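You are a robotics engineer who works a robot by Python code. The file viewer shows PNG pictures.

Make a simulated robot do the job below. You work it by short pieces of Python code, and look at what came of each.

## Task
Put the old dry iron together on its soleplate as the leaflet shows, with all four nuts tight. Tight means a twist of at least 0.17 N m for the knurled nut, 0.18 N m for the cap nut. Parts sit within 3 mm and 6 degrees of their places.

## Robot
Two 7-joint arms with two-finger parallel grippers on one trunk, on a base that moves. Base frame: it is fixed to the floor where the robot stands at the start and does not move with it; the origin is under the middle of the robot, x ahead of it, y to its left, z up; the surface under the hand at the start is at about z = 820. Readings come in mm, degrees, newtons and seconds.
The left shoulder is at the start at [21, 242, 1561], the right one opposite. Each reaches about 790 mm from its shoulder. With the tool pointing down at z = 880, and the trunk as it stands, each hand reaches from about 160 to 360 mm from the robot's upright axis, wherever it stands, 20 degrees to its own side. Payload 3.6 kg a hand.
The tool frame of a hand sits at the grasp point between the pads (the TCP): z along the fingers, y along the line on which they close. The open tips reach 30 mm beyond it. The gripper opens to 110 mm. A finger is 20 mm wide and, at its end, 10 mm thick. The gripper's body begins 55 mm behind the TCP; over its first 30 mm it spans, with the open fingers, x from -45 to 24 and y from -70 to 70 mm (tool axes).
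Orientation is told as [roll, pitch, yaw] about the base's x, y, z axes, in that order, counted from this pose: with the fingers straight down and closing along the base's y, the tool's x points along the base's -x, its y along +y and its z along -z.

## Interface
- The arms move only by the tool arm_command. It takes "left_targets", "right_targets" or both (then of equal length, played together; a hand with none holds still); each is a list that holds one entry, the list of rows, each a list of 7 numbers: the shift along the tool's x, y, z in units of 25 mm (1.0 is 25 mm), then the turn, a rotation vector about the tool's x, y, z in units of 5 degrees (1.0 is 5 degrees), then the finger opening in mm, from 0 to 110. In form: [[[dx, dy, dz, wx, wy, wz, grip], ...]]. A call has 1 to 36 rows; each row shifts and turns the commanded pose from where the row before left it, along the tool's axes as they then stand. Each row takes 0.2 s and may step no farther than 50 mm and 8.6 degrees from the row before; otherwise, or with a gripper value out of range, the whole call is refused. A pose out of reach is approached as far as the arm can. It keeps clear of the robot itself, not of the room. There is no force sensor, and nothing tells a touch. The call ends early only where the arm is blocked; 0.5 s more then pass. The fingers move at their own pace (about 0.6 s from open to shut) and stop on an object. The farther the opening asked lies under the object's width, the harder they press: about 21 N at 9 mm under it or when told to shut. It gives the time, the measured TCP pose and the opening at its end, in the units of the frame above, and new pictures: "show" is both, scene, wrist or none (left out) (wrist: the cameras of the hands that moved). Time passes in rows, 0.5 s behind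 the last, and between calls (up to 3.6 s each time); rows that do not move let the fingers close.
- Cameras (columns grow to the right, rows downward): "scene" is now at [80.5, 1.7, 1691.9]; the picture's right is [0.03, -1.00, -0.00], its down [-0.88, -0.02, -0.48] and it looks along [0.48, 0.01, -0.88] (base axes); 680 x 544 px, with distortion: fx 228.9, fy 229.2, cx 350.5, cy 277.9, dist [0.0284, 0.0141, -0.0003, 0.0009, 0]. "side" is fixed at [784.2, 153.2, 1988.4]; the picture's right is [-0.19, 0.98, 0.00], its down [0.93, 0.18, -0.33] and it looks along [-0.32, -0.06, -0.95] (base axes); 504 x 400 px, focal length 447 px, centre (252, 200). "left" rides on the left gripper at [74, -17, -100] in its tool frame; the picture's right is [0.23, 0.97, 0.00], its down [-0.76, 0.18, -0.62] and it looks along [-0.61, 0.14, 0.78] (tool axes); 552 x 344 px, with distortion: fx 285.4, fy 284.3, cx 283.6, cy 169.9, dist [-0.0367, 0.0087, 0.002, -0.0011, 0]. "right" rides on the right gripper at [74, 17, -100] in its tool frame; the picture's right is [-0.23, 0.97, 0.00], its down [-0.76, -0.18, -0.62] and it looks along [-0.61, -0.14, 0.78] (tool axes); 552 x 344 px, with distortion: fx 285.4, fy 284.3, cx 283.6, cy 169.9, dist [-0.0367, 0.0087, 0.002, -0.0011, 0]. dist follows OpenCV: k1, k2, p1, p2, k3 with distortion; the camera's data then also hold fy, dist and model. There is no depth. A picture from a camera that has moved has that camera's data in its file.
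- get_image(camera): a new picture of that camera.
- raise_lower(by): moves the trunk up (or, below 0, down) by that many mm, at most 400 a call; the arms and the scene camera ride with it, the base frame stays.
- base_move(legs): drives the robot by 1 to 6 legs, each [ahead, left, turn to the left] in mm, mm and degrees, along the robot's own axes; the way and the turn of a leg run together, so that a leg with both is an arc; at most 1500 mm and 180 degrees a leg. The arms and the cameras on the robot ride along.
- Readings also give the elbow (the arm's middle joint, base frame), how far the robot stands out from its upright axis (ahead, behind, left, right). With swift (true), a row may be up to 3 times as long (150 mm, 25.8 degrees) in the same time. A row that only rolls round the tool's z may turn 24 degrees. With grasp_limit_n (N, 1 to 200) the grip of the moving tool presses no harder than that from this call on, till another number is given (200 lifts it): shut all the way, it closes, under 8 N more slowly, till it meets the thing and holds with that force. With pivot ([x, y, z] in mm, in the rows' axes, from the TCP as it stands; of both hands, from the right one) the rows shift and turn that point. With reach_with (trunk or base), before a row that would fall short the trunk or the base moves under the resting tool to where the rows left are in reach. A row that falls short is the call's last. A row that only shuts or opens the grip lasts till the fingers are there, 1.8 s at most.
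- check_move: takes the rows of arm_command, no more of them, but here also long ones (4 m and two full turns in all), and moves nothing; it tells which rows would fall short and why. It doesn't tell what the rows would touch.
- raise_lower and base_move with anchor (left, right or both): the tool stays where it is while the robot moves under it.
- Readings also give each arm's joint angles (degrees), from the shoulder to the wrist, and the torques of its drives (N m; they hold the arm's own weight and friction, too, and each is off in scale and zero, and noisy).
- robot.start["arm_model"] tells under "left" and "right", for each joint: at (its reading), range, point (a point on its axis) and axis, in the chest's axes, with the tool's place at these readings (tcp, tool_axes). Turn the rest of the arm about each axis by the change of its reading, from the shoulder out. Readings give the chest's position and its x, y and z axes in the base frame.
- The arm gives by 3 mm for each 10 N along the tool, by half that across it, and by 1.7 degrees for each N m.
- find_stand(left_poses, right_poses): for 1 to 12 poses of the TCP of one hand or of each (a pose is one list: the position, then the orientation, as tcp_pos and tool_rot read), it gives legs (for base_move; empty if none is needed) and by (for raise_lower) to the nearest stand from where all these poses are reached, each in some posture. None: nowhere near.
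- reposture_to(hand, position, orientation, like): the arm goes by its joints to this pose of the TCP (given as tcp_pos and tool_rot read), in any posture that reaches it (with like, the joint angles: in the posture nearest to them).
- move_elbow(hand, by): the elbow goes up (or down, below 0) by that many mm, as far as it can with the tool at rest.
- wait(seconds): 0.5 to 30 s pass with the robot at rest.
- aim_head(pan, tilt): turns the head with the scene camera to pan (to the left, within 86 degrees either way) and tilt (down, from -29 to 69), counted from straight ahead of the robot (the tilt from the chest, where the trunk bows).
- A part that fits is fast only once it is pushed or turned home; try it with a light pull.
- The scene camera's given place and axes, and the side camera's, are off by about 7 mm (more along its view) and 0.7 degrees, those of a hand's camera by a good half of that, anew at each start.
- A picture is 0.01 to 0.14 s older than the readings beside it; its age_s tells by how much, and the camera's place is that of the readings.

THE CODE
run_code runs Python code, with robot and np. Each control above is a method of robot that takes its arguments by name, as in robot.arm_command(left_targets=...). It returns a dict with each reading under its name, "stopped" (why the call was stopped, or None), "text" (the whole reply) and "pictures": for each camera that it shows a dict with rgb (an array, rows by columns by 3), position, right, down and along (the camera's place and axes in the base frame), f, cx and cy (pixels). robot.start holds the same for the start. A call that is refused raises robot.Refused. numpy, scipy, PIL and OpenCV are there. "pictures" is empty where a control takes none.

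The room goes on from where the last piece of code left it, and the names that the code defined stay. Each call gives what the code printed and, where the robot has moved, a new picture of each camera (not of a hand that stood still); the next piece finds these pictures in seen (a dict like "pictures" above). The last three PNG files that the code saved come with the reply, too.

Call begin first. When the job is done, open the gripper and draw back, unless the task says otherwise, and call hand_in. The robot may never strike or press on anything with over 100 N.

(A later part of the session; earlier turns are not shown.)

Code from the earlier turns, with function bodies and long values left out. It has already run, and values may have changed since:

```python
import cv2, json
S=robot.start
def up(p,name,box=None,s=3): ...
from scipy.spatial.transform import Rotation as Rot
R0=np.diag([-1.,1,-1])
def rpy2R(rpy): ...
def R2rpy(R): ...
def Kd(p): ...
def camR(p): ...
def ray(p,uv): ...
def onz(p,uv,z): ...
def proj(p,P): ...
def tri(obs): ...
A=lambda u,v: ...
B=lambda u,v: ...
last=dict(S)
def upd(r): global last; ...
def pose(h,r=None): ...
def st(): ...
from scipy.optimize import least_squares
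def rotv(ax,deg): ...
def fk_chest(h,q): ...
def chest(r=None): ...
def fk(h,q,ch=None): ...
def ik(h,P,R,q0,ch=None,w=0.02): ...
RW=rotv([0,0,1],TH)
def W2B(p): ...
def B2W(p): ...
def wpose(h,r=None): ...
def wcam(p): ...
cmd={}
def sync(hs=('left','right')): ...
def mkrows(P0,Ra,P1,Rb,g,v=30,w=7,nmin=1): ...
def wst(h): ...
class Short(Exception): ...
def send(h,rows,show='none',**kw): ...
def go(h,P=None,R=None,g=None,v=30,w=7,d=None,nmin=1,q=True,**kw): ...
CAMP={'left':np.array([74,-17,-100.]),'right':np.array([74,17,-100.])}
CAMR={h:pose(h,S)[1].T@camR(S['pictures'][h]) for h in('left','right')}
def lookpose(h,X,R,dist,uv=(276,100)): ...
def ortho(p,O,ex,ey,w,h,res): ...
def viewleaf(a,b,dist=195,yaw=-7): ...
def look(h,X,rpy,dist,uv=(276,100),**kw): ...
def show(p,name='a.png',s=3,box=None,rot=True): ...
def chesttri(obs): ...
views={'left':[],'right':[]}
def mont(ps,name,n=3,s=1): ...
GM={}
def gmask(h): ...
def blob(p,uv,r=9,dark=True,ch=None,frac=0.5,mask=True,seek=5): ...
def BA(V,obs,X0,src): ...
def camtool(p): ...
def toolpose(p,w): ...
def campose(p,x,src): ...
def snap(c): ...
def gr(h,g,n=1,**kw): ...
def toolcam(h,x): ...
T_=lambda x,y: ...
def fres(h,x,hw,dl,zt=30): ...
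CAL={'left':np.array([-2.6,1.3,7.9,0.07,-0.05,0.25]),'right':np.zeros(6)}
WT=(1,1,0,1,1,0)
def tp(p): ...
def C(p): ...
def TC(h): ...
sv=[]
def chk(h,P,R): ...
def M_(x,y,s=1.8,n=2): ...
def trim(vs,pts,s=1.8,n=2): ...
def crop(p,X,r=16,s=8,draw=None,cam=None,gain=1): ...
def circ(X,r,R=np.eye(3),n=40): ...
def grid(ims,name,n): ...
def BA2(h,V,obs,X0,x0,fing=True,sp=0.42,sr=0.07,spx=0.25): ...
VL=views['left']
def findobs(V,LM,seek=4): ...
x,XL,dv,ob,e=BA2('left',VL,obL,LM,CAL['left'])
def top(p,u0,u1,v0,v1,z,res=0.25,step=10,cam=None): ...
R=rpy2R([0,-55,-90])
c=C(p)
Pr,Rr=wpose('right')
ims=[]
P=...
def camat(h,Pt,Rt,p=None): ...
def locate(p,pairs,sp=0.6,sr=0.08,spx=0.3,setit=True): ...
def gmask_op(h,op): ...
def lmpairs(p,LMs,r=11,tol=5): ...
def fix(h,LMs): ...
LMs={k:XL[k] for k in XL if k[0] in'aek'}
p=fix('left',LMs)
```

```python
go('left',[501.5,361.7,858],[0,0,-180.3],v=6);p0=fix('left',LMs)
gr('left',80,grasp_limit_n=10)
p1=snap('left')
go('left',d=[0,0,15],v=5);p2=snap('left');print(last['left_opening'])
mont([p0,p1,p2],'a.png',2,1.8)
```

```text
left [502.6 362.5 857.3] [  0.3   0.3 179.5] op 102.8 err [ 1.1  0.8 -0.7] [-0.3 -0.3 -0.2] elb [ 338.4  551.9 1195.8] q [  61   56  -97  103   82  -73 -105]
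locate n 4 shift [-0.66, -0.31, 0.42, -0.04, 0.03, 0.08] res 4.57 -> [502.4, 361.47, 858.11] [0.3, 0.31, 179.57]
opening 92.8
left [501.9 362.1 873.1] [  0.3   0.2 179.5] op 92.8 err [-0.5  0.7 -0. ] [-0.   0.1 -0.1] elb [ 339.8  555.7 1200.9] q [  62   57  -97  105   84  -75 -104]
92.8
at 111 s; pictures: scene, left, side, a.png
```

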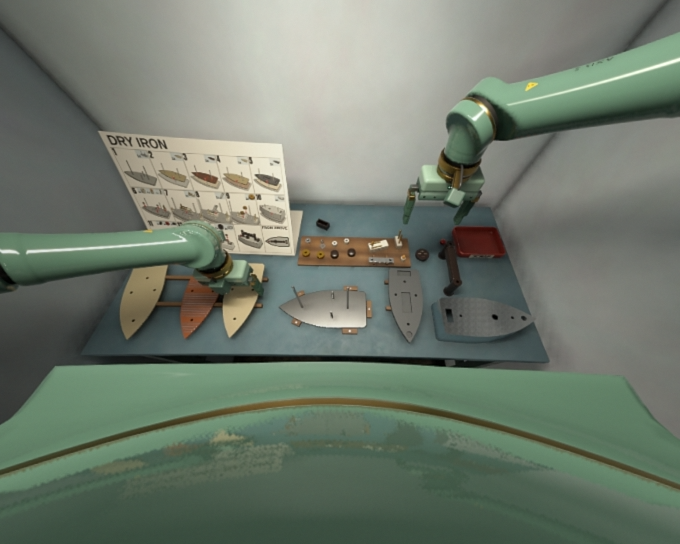

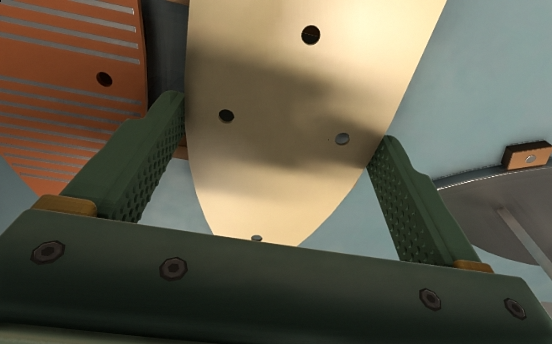

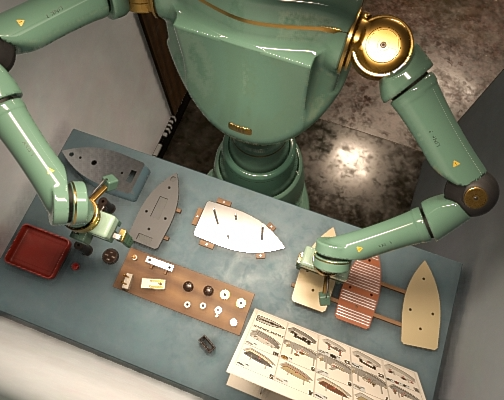

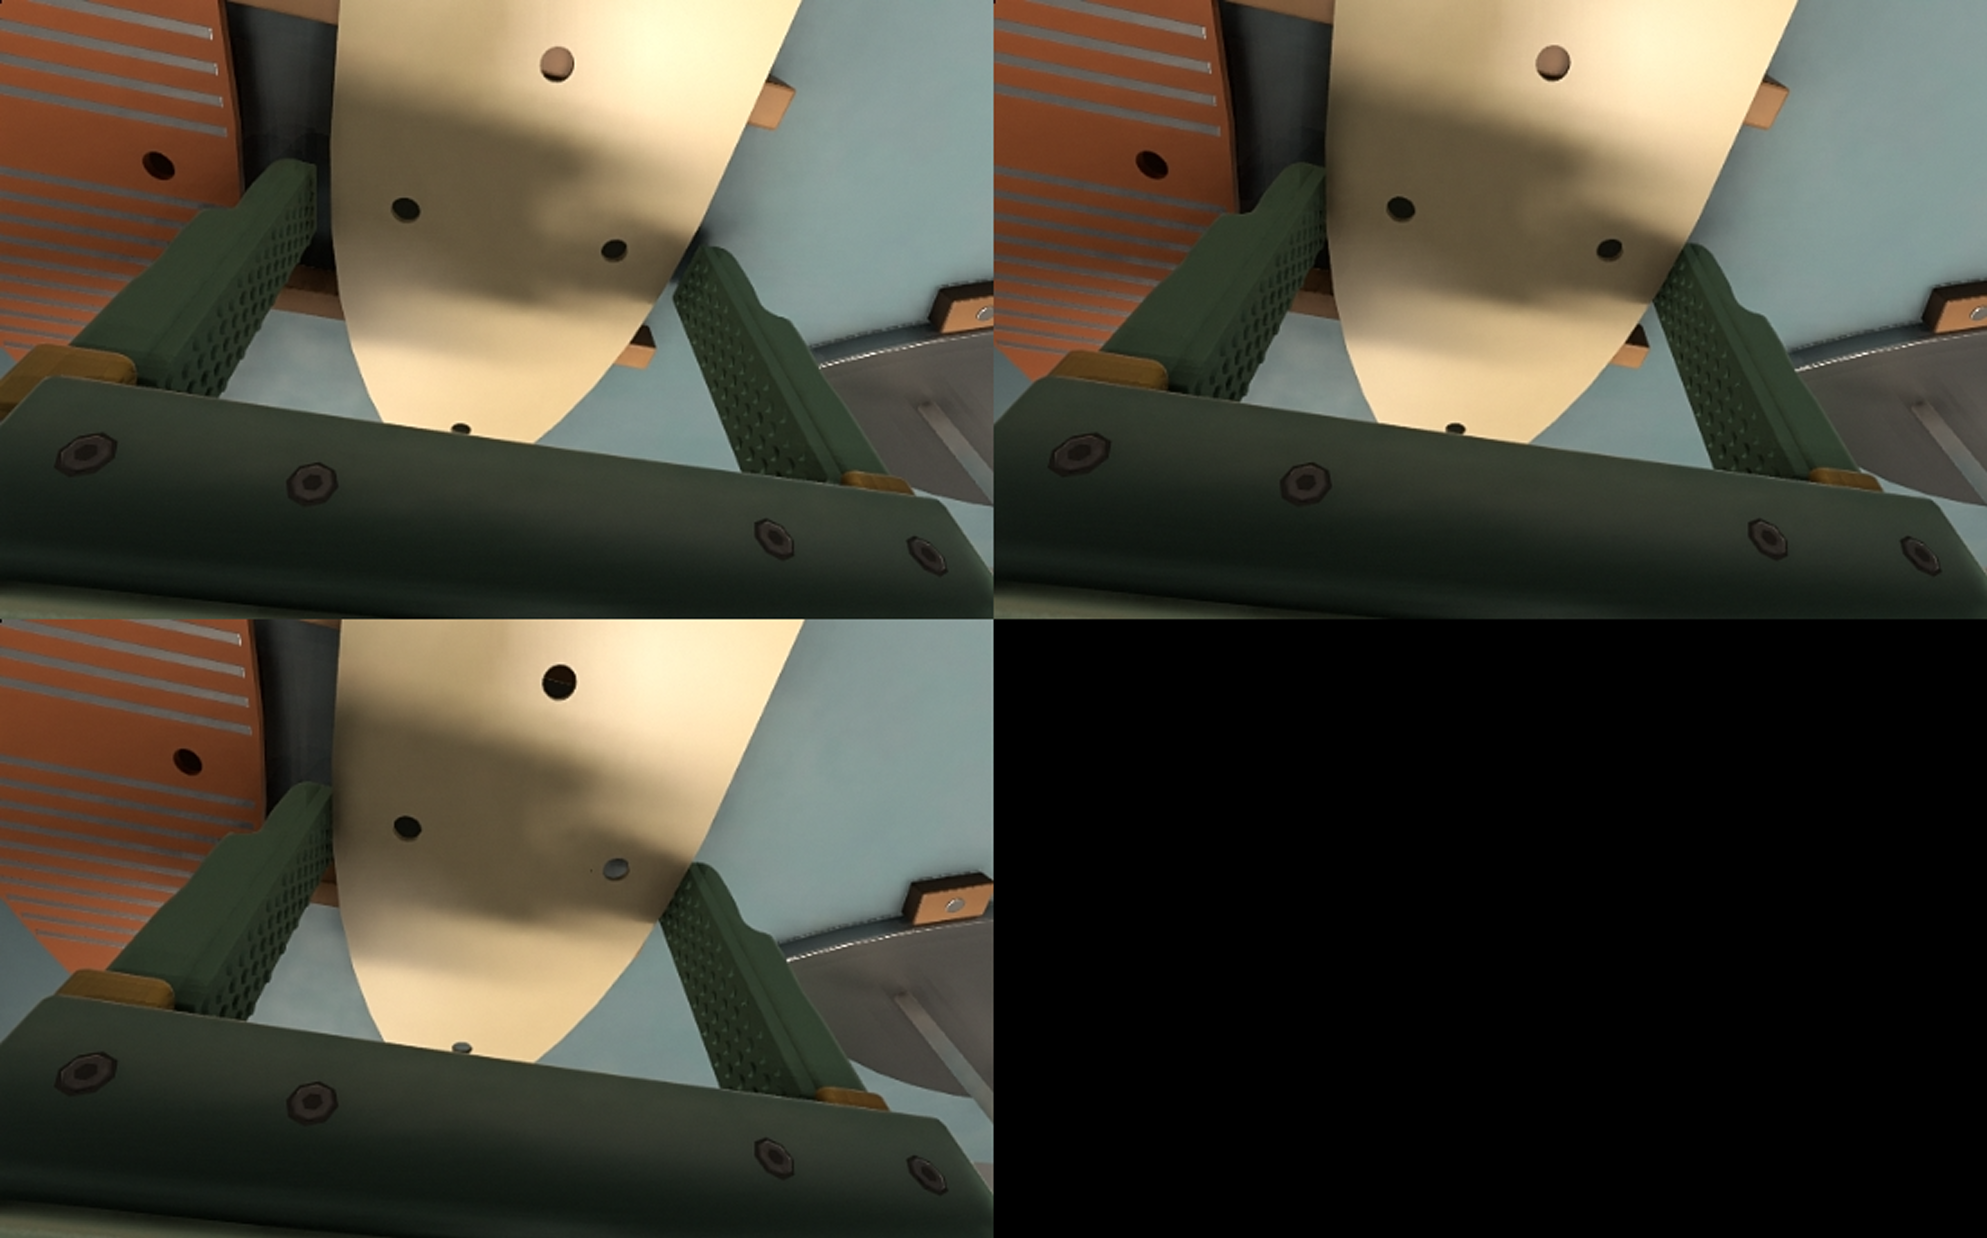

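```python
def edgefit(items,x0,sig,iters=4,srch=(5,3,2,2),verbose=True,thr=4):
    """items: list of (rgb,cam,mask,fun) ; fun(x)-> list of (pts Nx3 polyline, polarity)"""
    x0=np.array(x0,float);sig=np.array(sig,float);x=x0.copy()
    ims=[cv2.GaussianBlur(it[0].astype(np.float32),(0,0),0.5) for it in items]
    for it_ in range(iters):
        L_=srch[min(it_,len(srch)-1)];ts=np.arange(-L_-1,L_+1.01,0.25);tg=[]
        for im,(rgb,cam,mask,fun) in zip(ims,items):
            uvs=[];ns=[];pol=[]
            for pts,po in fun(x):
                q=proj(cam,pts);t=np.gradient(q,axis=0);t/=np.linalg.norm(t,axis=1,keepdims=True)+1e-9
                uvs.append(q);ns.append(np.c_[t[:,1],-t[:,0]]);pol+= [po]*len(q)
            q=np.vstack(uvs);n=np.vstack(ns)
            ok=(q[:,0]>3)&(q[:,0]<548)&(q[:,1]>3)&(q[:,1]<340)
            if mask is not None:
                md=cv2.dilate(mask,np.ones((5,5),np.uint8));ok&=md[np.clip(q[:,1],0,343).astype(int),np.clip(q[:,0],0,551).astype(int)]==0
            sm=(q[:,None]+ts[None,:,None]*n[:,None]).astype(np.float32)
            pr=cv2.remap(im,sm[...,0],sm[...,1],cv2.INTER_CUBIC,borderMode=cv2.BORDER_REPLICATE)
            g=(pr[:,4:]-pr[:,:-4]);tt=ts[2:-2];sc=np.linalg.norm(g,axis=2)
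            for i,po in enumerate(pol):
                if po is not None: sc[i]=g[i]@np.array(po,float)
            sc=sc*np.exp(-0.5*(tt/(1.5*L_))**2)
            j=sc.argmax(1);ar=np.arange(len(j));ok&=(j>0)&(j<len(tt)-1)&(sc.max(1)>thr);j=np.clip(j,1,len(tt)-2)
            a,b,c=sc[ar,j-1],sc[ar,j],sc[ar,j+1];d=tt[j]+0.25*np.clip(0.5*(a-c)/(a-2*b+c-1e-9),-1,1)
            tg.append((ok,q+d[:,None]*n,n))
        def f(x):
            r=[]
            for (rgb,cam,mask,fun),(ok,t,n) in zip(items,tg):
                q=proj(cam,np.vstack([a for a,_ in fun(x)]));r.append(((q-t)*n).sum(1)[ok]/0.5)
            return np.concatenate(r+[(x-x0)/sig])
        s=least_squares(f,x,loss='cauchy',f_scale=1.2,x_scale=sig);x=s.x
    e=s.fun[:-len(x)]*0.5
    if verbose:print('edgefit',x.round(2).tolist(),'n',len(e),'med',np.median(np.abs(e)).round(2),'sd',np.sqrt(np.diag(np.linalg.pinv(s.jac.T@s.jac))).round(2).tolist())
    return x
def X6(x,Rb=np.eye(3)): return np.array(x[:3],float),Rot.from_rotvec(np.radians(x[3:6])).as_matrix()@Rb
HOLES=np.array([[0,0,0],[-126,0,0],[-84,28,0],[-84,-28,0.]])
def holefun(Rb,H=HOLES):
    def fun(x):
        P,R=X6(x,Rb);return [(circ(P+R@h,x[6],R,32)[:-1],None) for h in H]
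    return fun
go('left',d=[0,0,125],v=20);p3=snap('left')
tc=TC('left');mk=gmask_op('left',93)
for p in(p1,p2,p3):
    xh=edgefit([(p['rgb'],tc,mk,holefun(R0))],[-78.5,0,24,0,0,0,3.65],[3,3,1,1,1,1,.3])
P,R=X6(xh,R0)
grid([crop(p,P+R@h,16,12,[circ(P+R@h,xh[6],R),circ(P+R@(h-[0,0,1.5]),xh[6],R)],cam=tc,gain=1.3) for p in(p2,p3) for h in HOLES],'a.png',4)
```

```text
left [501.6 361.6 998.9] [  0.3   0.2 179.5] op 92.8 err [-0.8  0.1  0.8] [-0.   0.1 -0.1] elb [ 322.6  581.4 1257.1] q [ 76  65 -92 120 102 -93 -96]
edgefit [-78.48, 0.09, 24.23, 0.31, -0.22, -0.17, 3.59] n 103 med 0.09 sd [0.07, 0.15, 0.16, 0.19, 0.14, 0.08, 0.03]
edgefit [-78.56, 0.1, 24.37, 0.21, -0.25, -0.17, 3.57] n 103 med 0.11 sd [0.08, 0.15, 0.16, 0.21, 0.15, 0.08, 0.03]
edgefit [-78.54, -0.01, 24.53, 0.37, -0.66, -0.08, 3.41] n 104 med 0.36 sd [0.1, 0.17, 0.17, 0.35, 0.17, 0.11, 0.04]
at 113 s; pictures: scene, left, side, a.png
```

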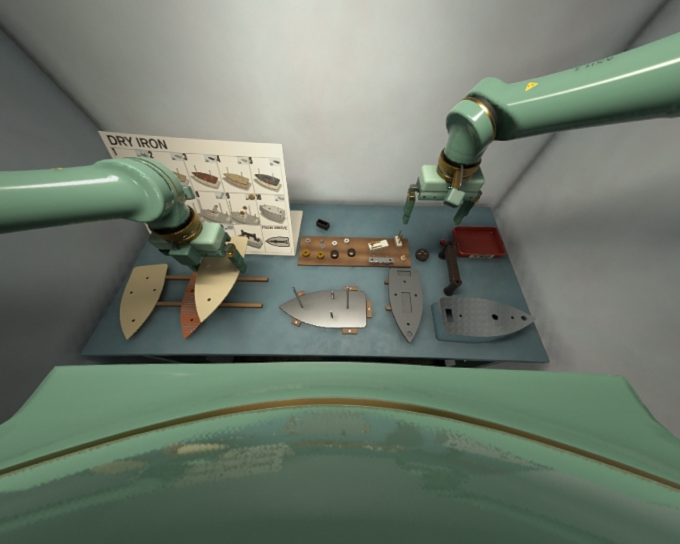

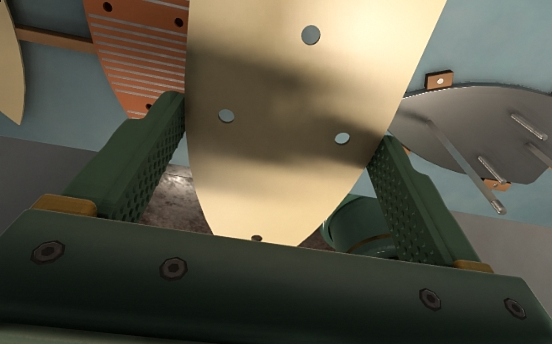

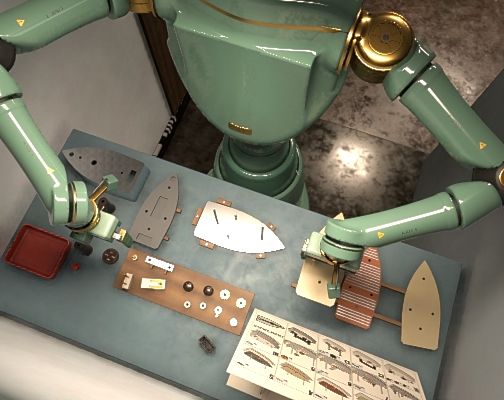

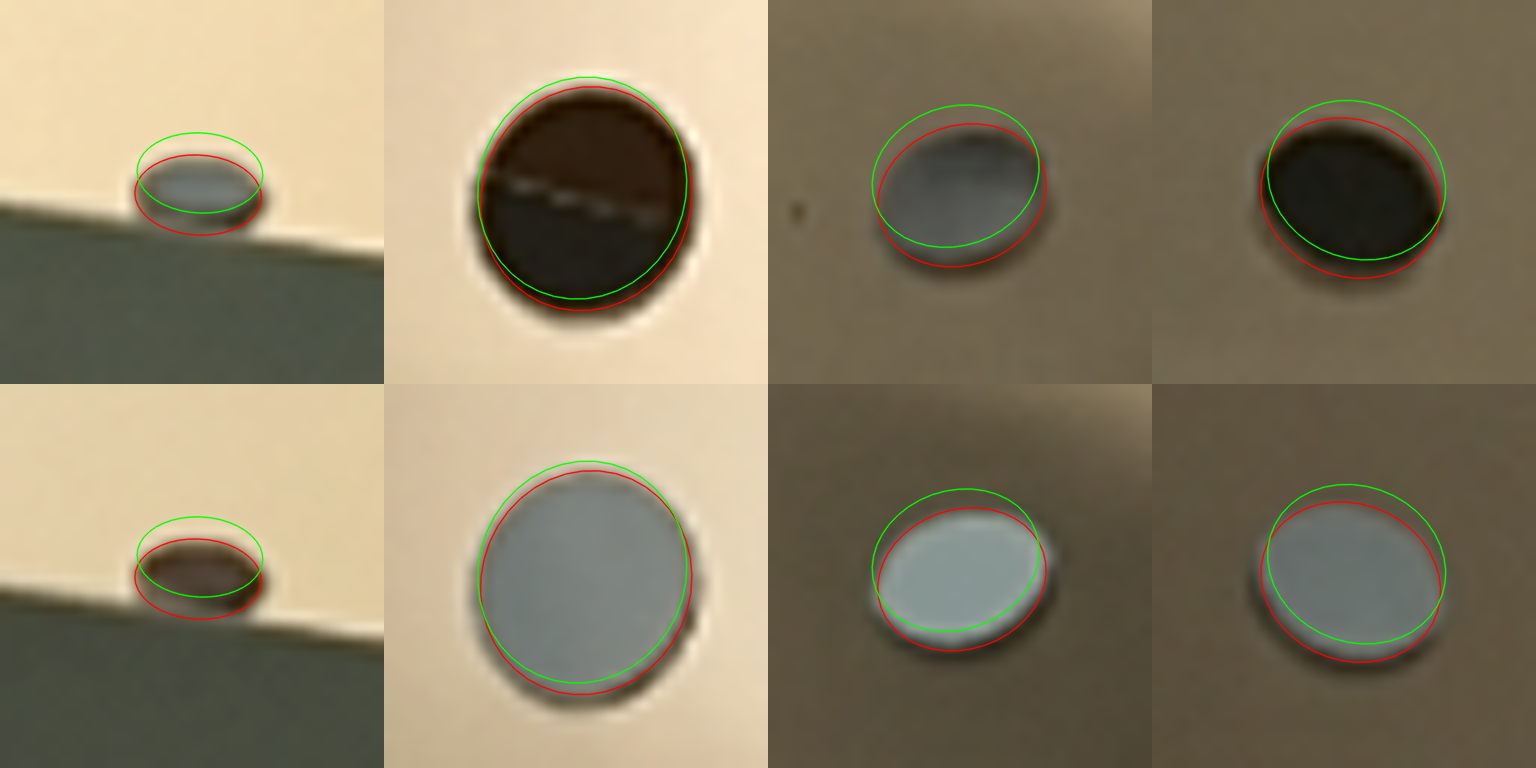

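```python
xh=np.array([-78.55,0.1,24.35,0.2,-0.25,-0.17,3.6])
for p,d in zip(VL[:20],dv):
    P,R=tp(p);p['tp',WT]=(P+d[:3],Rot.from_rotvec(np.radians(d[3:])).as_matrix()@R)
def sil(cam,A,Bp,r,n=14):
    A=np.array(A,float);Bp=np.array(Bp,float);ax=(Bp-A)/np.linalg.norm(Bp-A);s=np.cross(ax,A-cam['position']);s/=np.linalg.norm(s)
    t=np.linspace(0,1,n)[:,None];return [(A+(Bp-A)*t+s*r,None),(A+(Bp-A)*t-s*r,None)]
def IR(yaw): return rotv([0,0,1],yaw)
def studitems(vs):
    its=[]
    for p in vs:
        c=C(p)
        def fun(x,c=c):
            out=[]
            for h,(z0,z1) in zip(HOLES,[(840,952),(840,952),(835,869),(835,869)]):
                Q=np.r_[x[:2],0]+IR(x[2])@h*x[4];out+=sil(c,Q+[0,0,z0],Q+[0,0,z1],x[3],30 if z1>900 else 12)
            return out
        its.append((p['rgb'],c,gmask_op(p['hand'],p.get('op',110)),fun))
    return its
xs=edgefit(studitems(sv),[465.8,195.3,89.7,3,1],[2,2,1,.2,.01],srch=(2,1.5,1.5,1))
print(xs[4])
for p in sv: edgefit(studitems([p]),np.r_[xs[:4],1],[1,1,.5,.01,.0001],srch=(2,1.5,1.5,1))
IO=np.r_[xs[:2],0];IY=xs[2]
def I2W(p): return IO+np.array(p,float)@IR(IY).T
ZT=[957.5,957.5,873.5,873.5]
grid([crop(p,I2W(h+[0,0,z]),16,9,[circ(I2W(h+[0,0,z]),2)]+[a for a,_ in sil(C(p),I2W(h+[0,0,z-1.5]),I2W(h+[0,0,z-30]),3)]) for h,z in zip(HOLES,ZT) for p in sv],'a.png',6)
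```

```text
edgefit [465.75, 195.26, 89.77, 2.81, 1.0] n 953 med 0.14 sd [0.03, 0.03, 0.02, 0.02, 0.0]
1.0013807589067365
edgefit [465.85, 194.92, 89.74, 2.8, 1.0] n 165 med 0.16 sd [0.11, 0.35, 0.05, 0.01, 0.0]
edgefit [465.64, 195.47, 89.82, 2.81, 1.0] n 156 med 0.26 sd [0.08, 0.69, 0.05, 0.01, 0.0]
edgefit [466.42, 195.07, 89.41, 2.8, 1.0] n 157 med 0.11 sd [0.51, 0.23, 0.17, 0.01, 0.0]
edgefit [469.63, 195.88, 87.36, 2.81, 1.0] n 138 med 0.11 sd [0.24, 0.06, 0.16, 0.01, 0.0]
edgefit [466.36, 195.76, 89.59, 2.81, 1.0] n 165 med 0.13 sd [0.5, 0.36, 0.14, 0.01, 0.0]
edgefit [465.99, 195.19, 89.76, 2.81, 1.0] n 164 med 0.07 sd [0.18, 0.06, 0.12, 0.01, 0.0]
at 113 s; pictures: a.png
```

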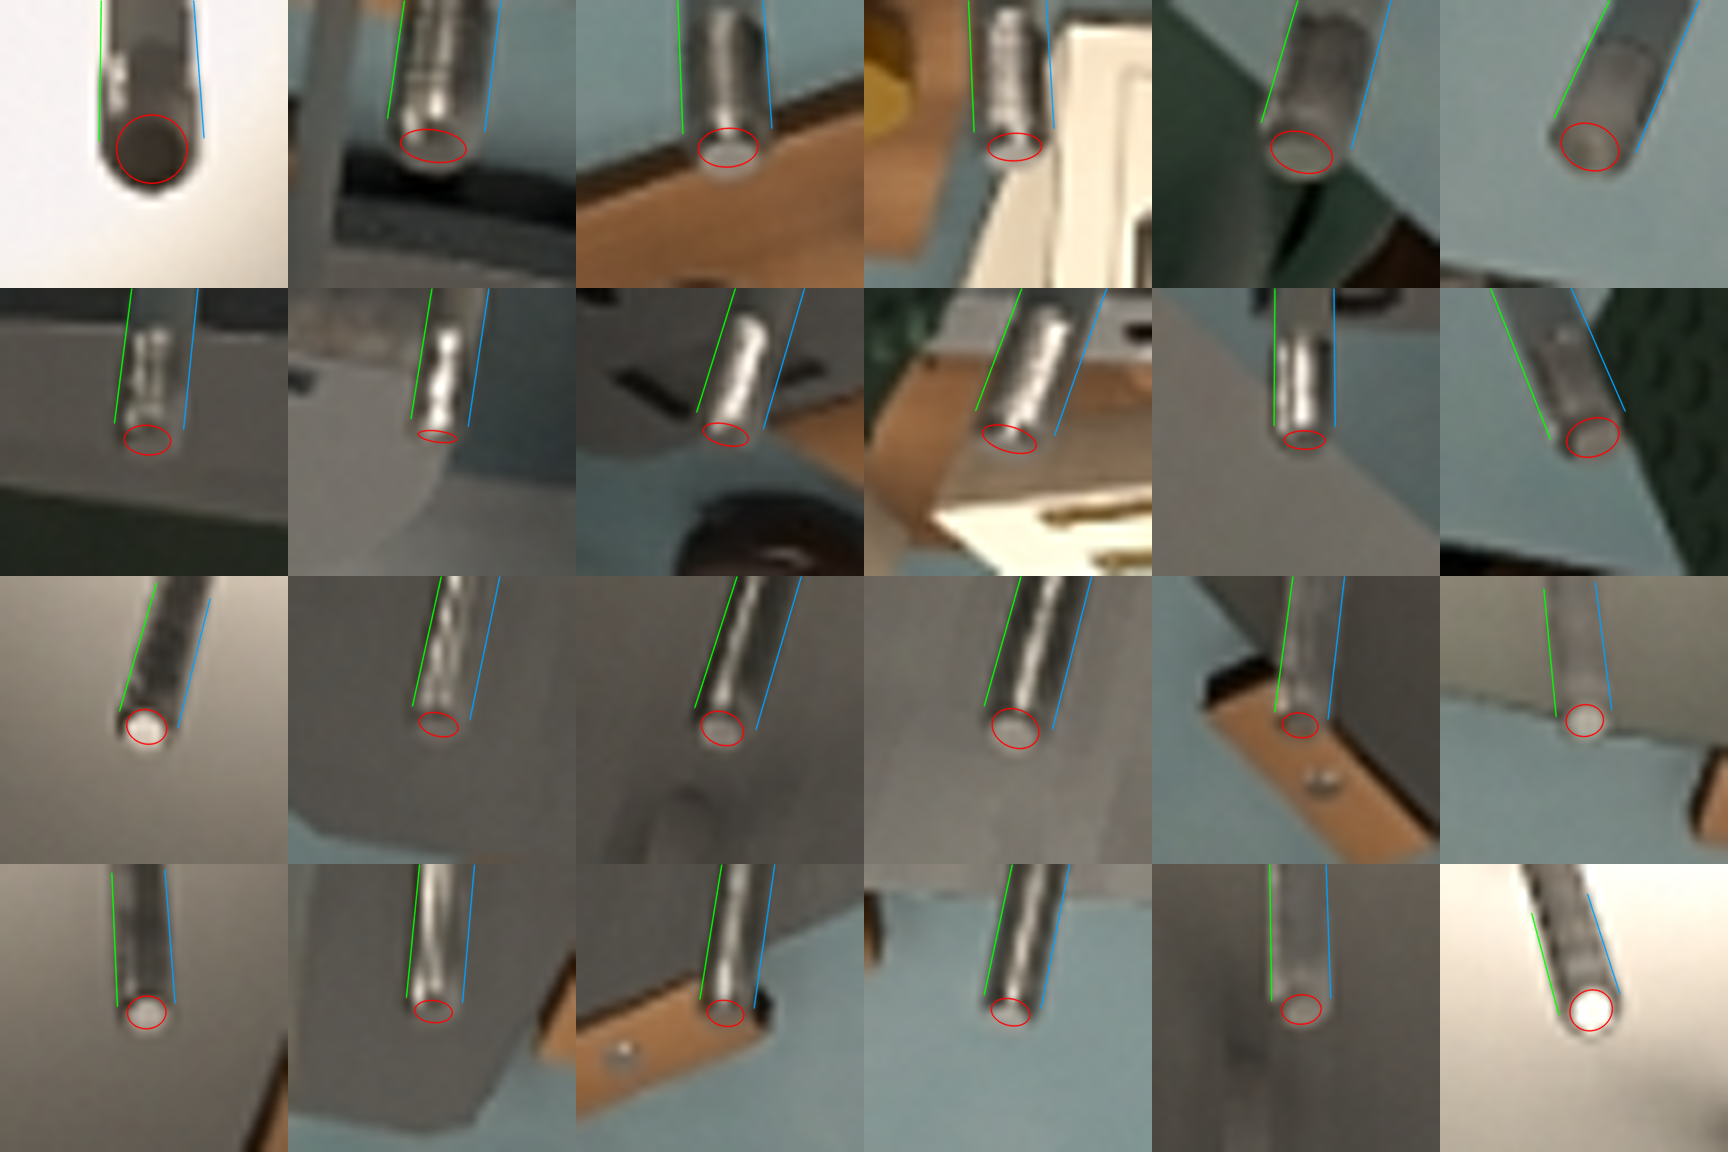

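```python
def toolfor(xh,Rb,Pw,Rw):
    Ph,Rh=X6(xh,Rb);R=Rw@Rh.T;return np.array(Pw,float)-R@Ph,R
def place_at(h,xh,Rb,pI,yaw=0,**kw):
    P,R=toolfor(xh,Rb,I2W(pI),IR(IY+yaw));return go(h,P,R,**kw)
go('left',d=[0,0,5])
P,R=toolfor(xh,R0,I2W([0,0,978]),IR(IY));print(P,R2rpy(R),chk('left',P,R)['text'])
go('left',P,R,v=18,w=6)
place_at('left',xh,R0,[0,0,964],v=5)
LK={k:XL[k] for k in XL if k[0]=='k'}
p=snap('left');print(tp(p)[0]-cmd['left'][0],np.degrees(Rot.from_matrix(tp(p)[1]@cmd['left'][1].T).as_rotvec()).round(2).tolist())
def holeviews(p,xh,Rb,name='a.png',H=HOLES,zs=ZT,r=16,s=12):
    Ph,Rh=X6(xh,Rb);Pt,Rt=tp(p);ims=[]
    for h,z in zip(H,zs):
        Q=Pt+Rt@(Ph+Rh@h);St=I2W(np.r_[h[:2],z+.5])
        ims.append(crop(p,Q,r,s,[circ(Q,xh[6],Rt@Rh),circ(St,2)],gain=1.3));print('hole-stud',(Q-St).round(2).tolist())
    grid(ims,name,len(ims))
holeviews(p,xh,R0)
```

```text
left [ 502.6  361.6 1002.6] [  0.2   0.2 179.5] op 92.8 err [ 0.2  0.2 -0.5] [ 0.1  0.1 -0.1] elb [ 321.3  579.5 1258.7] q [ 76  65 -92 120 102 -93 -96]
[ 465.4  116.8 1002.7] [ 0.2  0.3 89.6] every row is in reach
left [ 466.8  118.1 1003.8] [ 0.3  0.  90.1] op 92.8 err [1.4 1.3 1.1] [0.3 0.1 0.5] elb [ 460.8  407.9 1218.3] q [  77   23  -95  116  105 -105 -143]
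left [464.6 117.6 989.5] [ 0.3  0.2 89.6] op 92.8 err [-0.8  0.7  0.8] [0.1 0.1 0. ] elb [ 454.9  405.4 1206.9] q [  75   23  -95  115  102 -104 -144]
[ 0.4 -0.3  0.9] [0.02, 0.13, -0.02]
hole-stud [0.38, -0.31, 6.96]
hole-stud [0.33, -0.31, 6.92]
hole-stud [0.35, -0.3, 91.0]
hole-stud [0.35, -0.32, 90.87]
at 118 s; pictures: scene, left, side, a.png
```

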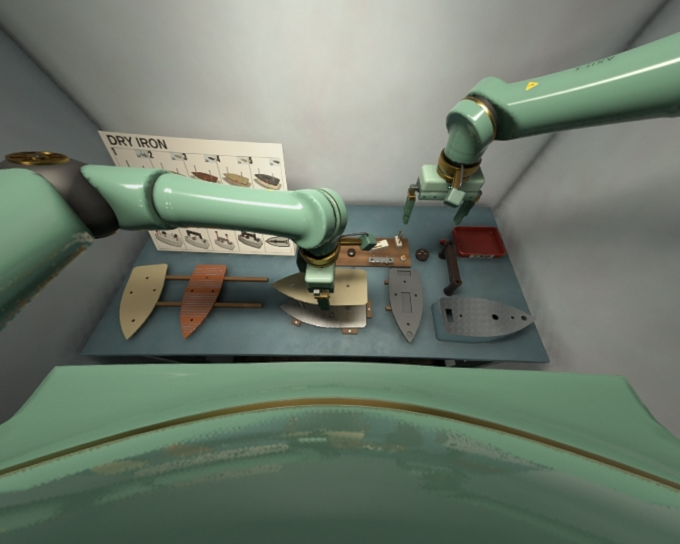

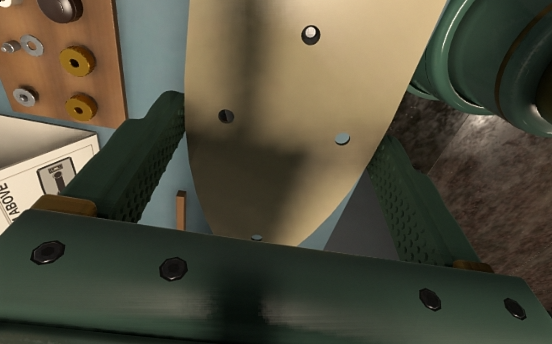

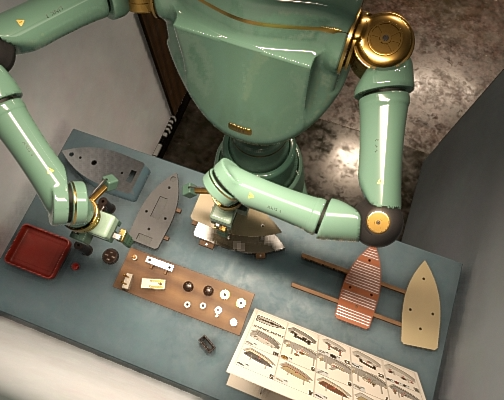

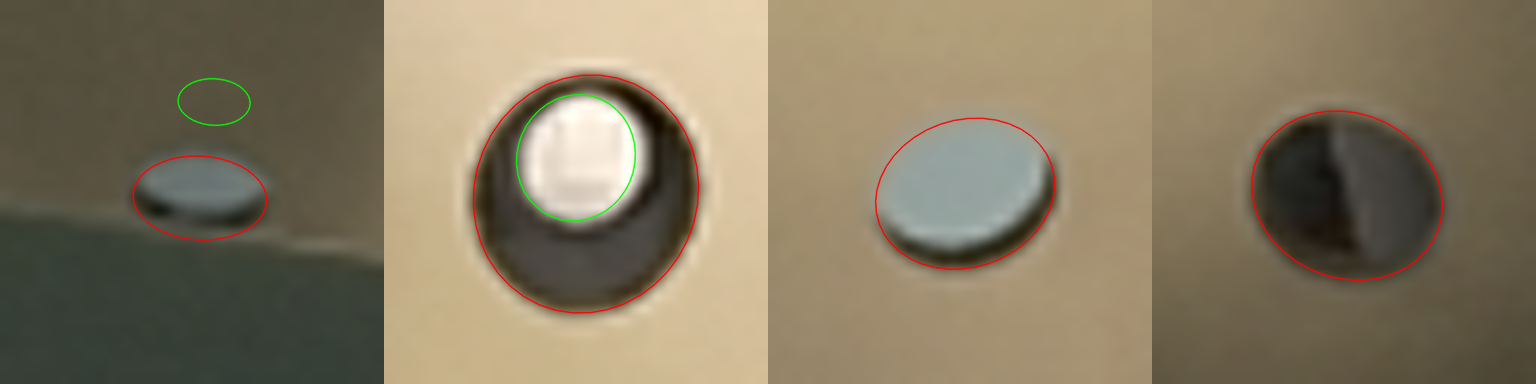

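```python
cmd['left']=(tp(p)[0]+[0.15,0,0],tp(p)[1])
place_at('left',xh,R0,[0,0,960.5],v=3);p=snap('left');holeviews(p,xh,R0,'a.png')
place_at('left',xh,R0,[0,0,955],v=2);p=snap('left');holeviews(p,xh,R0,'b.png')
```

```text
left [464.1 117.9 984.5] [-0.1  0.  89.6] op 92.8 err [-1.3  1.1 -0.7] [ 0.2 -0.3  0. ] elb [ 452.2  406.2 1207.8] q [  74   23  -96  115  101 -104 -144]
hole-stud [-0.05, 0.08, 2.3]
hole-stud [0.05, 0.08, 1.94]
hole-stud [0.02, 0.06, 85.9]
hole-stud [0.02, 0.1, 86.22]
left [464.3 117.7 978.9] [-0.1  0.  89.5] op 92.8 err [-1.1  0.9 -0.8] [ 0.2 -0.3 -0.1] elb [ 454.5  404.3 1201.1] q [  74   23  -96  114  100 -103 -145]
hole-stud [-0.59, 0.13, -3.2]
hole-stud [-0.75, 0.13, -3.56]
hole-stud [-0.7, 0.16, 80.39]
hole-stud [-0.7, 0.09, 80.72]
at 120 s; pictures: scene, left, side, a.png, b.png
```

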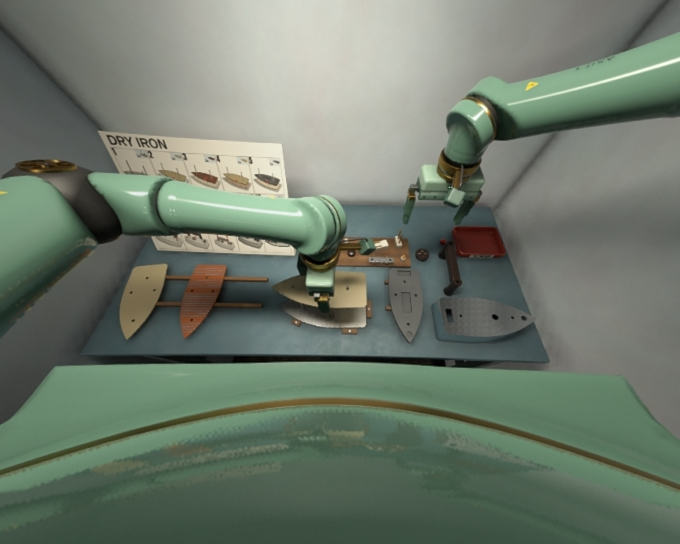

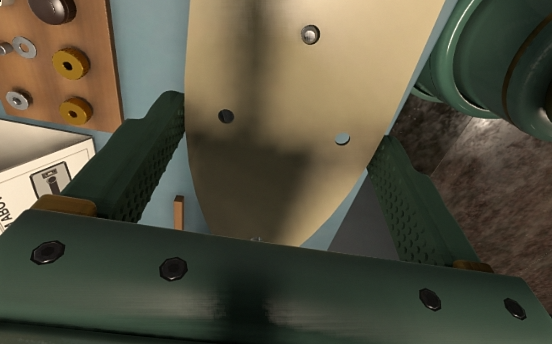

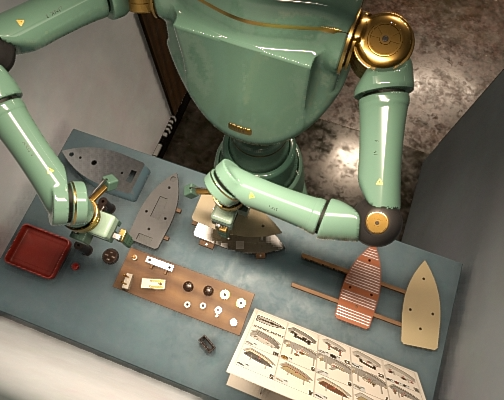

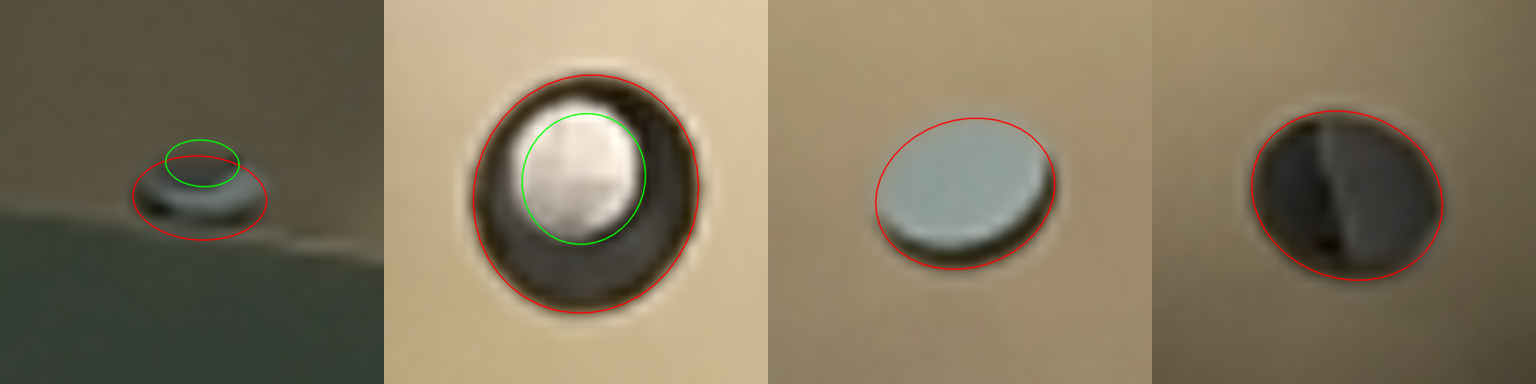

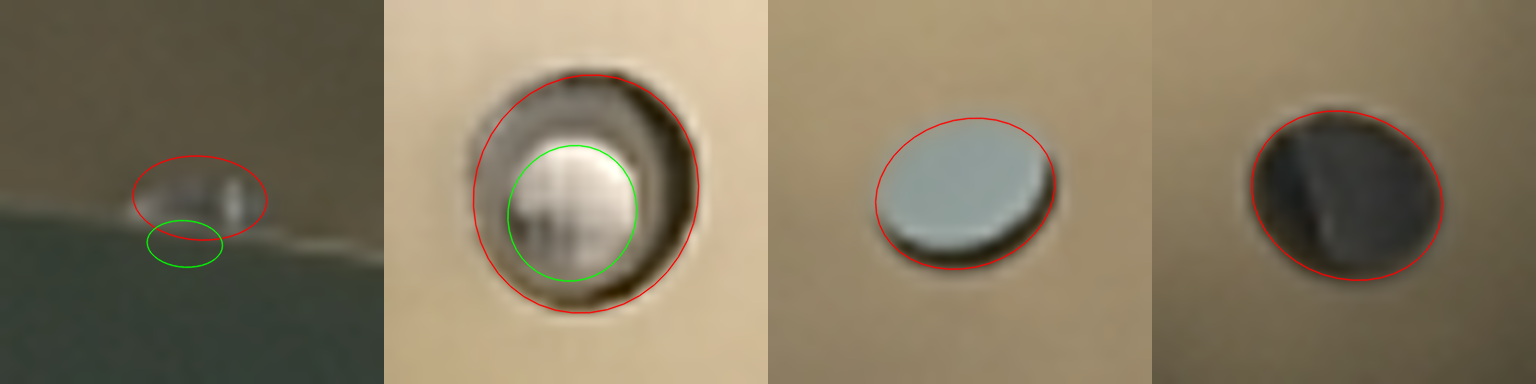

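```python
cmd['left']=(cmd['left'][0]+[-0.55,0.3,0],cmd['left'][1])
def sidecheck(p,xh,h='left'):
    return edgefit([(p['rgb'],TC(h),gmask_op(h,p['op']),holefun(R0,HOLES[2:]))],xh,[.3,1,2,1,.3,1,.05],srch=(4,2,2,2))
ps=[]
for z in(935,905,880):
    place_at('left',xh,R0,[0,0,z],v=5);p=snap('left');ps.append(p);sidecheck(p,xh)
holeviews(p,xh,R0,'b.png');mont(ps,'a.png',3,1.2)
```

```text
left [465.5 117.1 959.2] [-0.1  0.  89.6] op 92.8 err [ 0.2  0.3 -0.5] [ 0.2 -0.3  0. ] elb [ 450.6  406.5 1186.3] q [  71   23  -96  112   97 -102 -147]
edgefit [-77.42, -3.05, 22.77, 5.35, -0.2, 2.14, 3.39] n 64 med 0.16 sd [0.48, 1.14, 0.96, 1.44, 0.31, 0.83, 0.04]
left [463.8 117.2 929.3] [-0.2  0.  89.5] op 92.8 err [-1.6  0.4 -0.4] [ 0.2 -0.4 -0.1] elb [ 437.7  399.8 1168.6] q [  67   22  -97  109   92  -99 -149]
edgefit [-77.8, -2.15, 23.46, 4.28, -0.2, 1.49, 3.44] n 64 med 0.2 sd [0.44, 1.2, 0.89, 1.5, 0.3, 0.88, 0.05]
left [464.4 116.7 903.6] [ 0.  -0.1 89.6] op 92.7 err [-1.  -0.1 -1.1] [ 0.3 -0.2  0. ] elb [ 435.6  399.6 1154.1] q [  64   22  -98  106   88  -97 -152]
edgefit [-76.46, 1.31, 23.81, 1.56, -0.22, -0.83, 3.6] n 49 med 0.63 sd [0.45, 1.38, 0.88, 1.87, 0.3, 1.02, 0.04]
hole-stud [-0.32, -0.1, -78.28]
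hole-stud [-0.29, -0.1, -78.82]
hole-stud [-0.3, -0.11, 5.25]
hole-stud [-0.3, -0.1, 5.47]
at 124 s; pictures: scene, left, side, b.png, a.png
```

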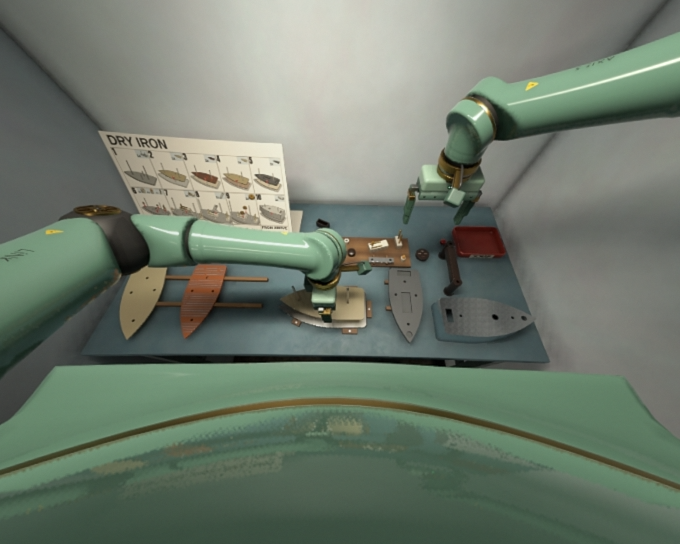

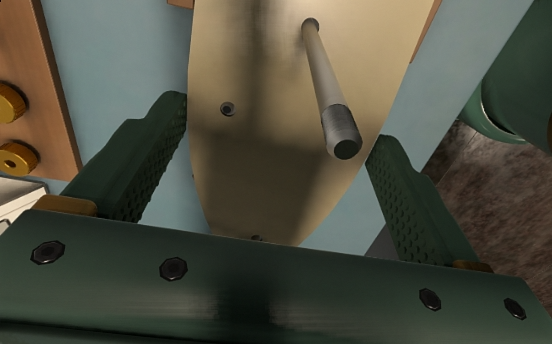

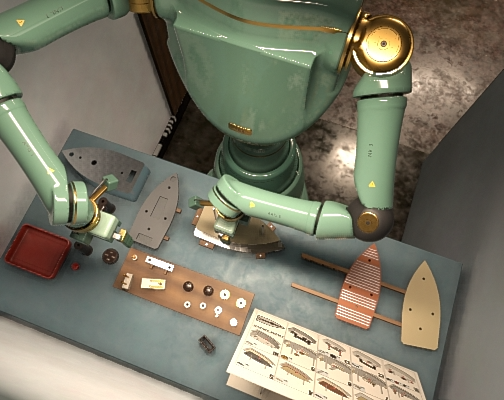

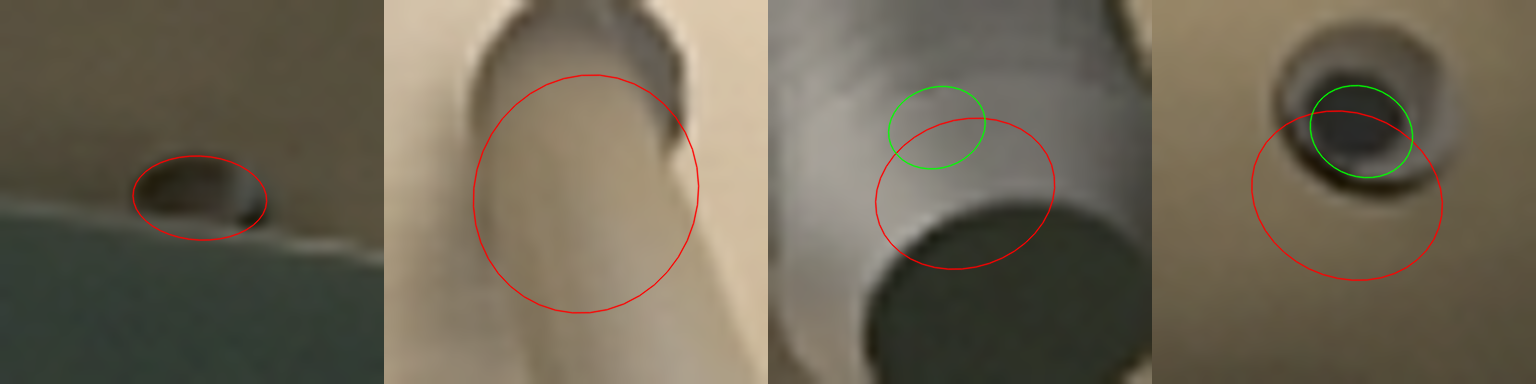

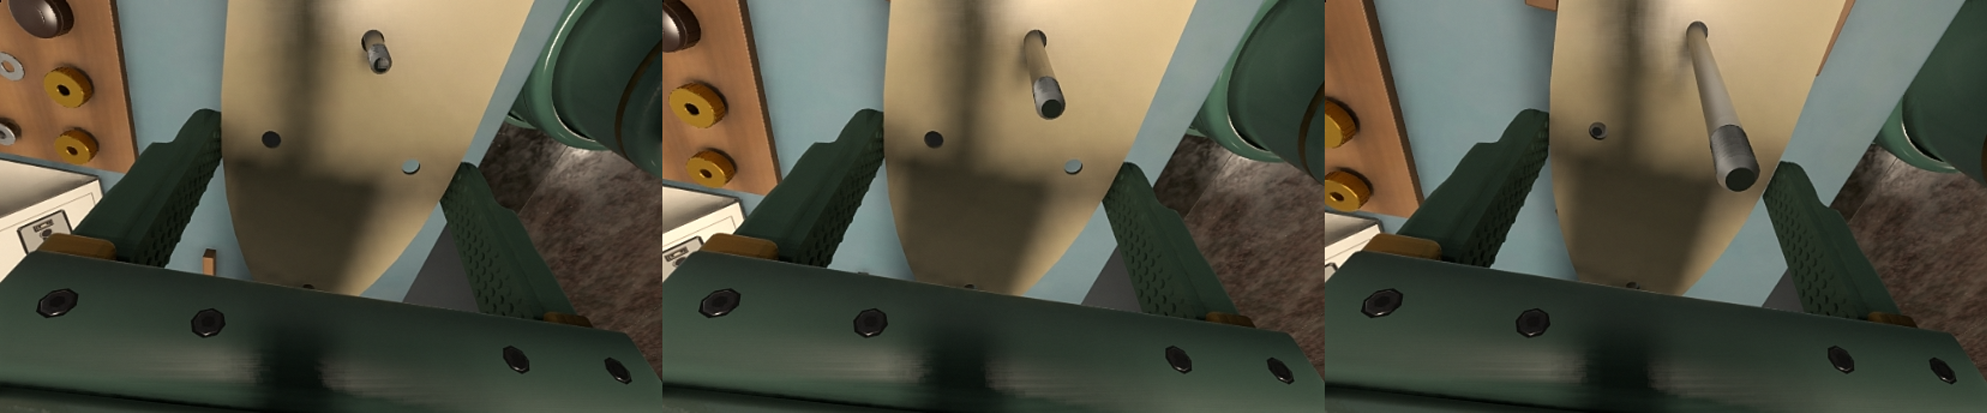

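```python
p=snap('left');c=C(p);Pt,Rt=tp(p)
ims=[]
for h in HOLES:
    ims.append(crop(p,I2W(h+[0,0,877]),24,10,[circ(I2W(h+[0,0,z]),3.6) for z in(880,875,870,865)],gain=1.3))
grid(ims,'a.png',4)
show(p,'b.png',3)
s_=snap('scene');up(s_,'c.png',(250,250,410,350),8)
```

```text
at 124 s; pictures: a.png, b.png, c.png
```

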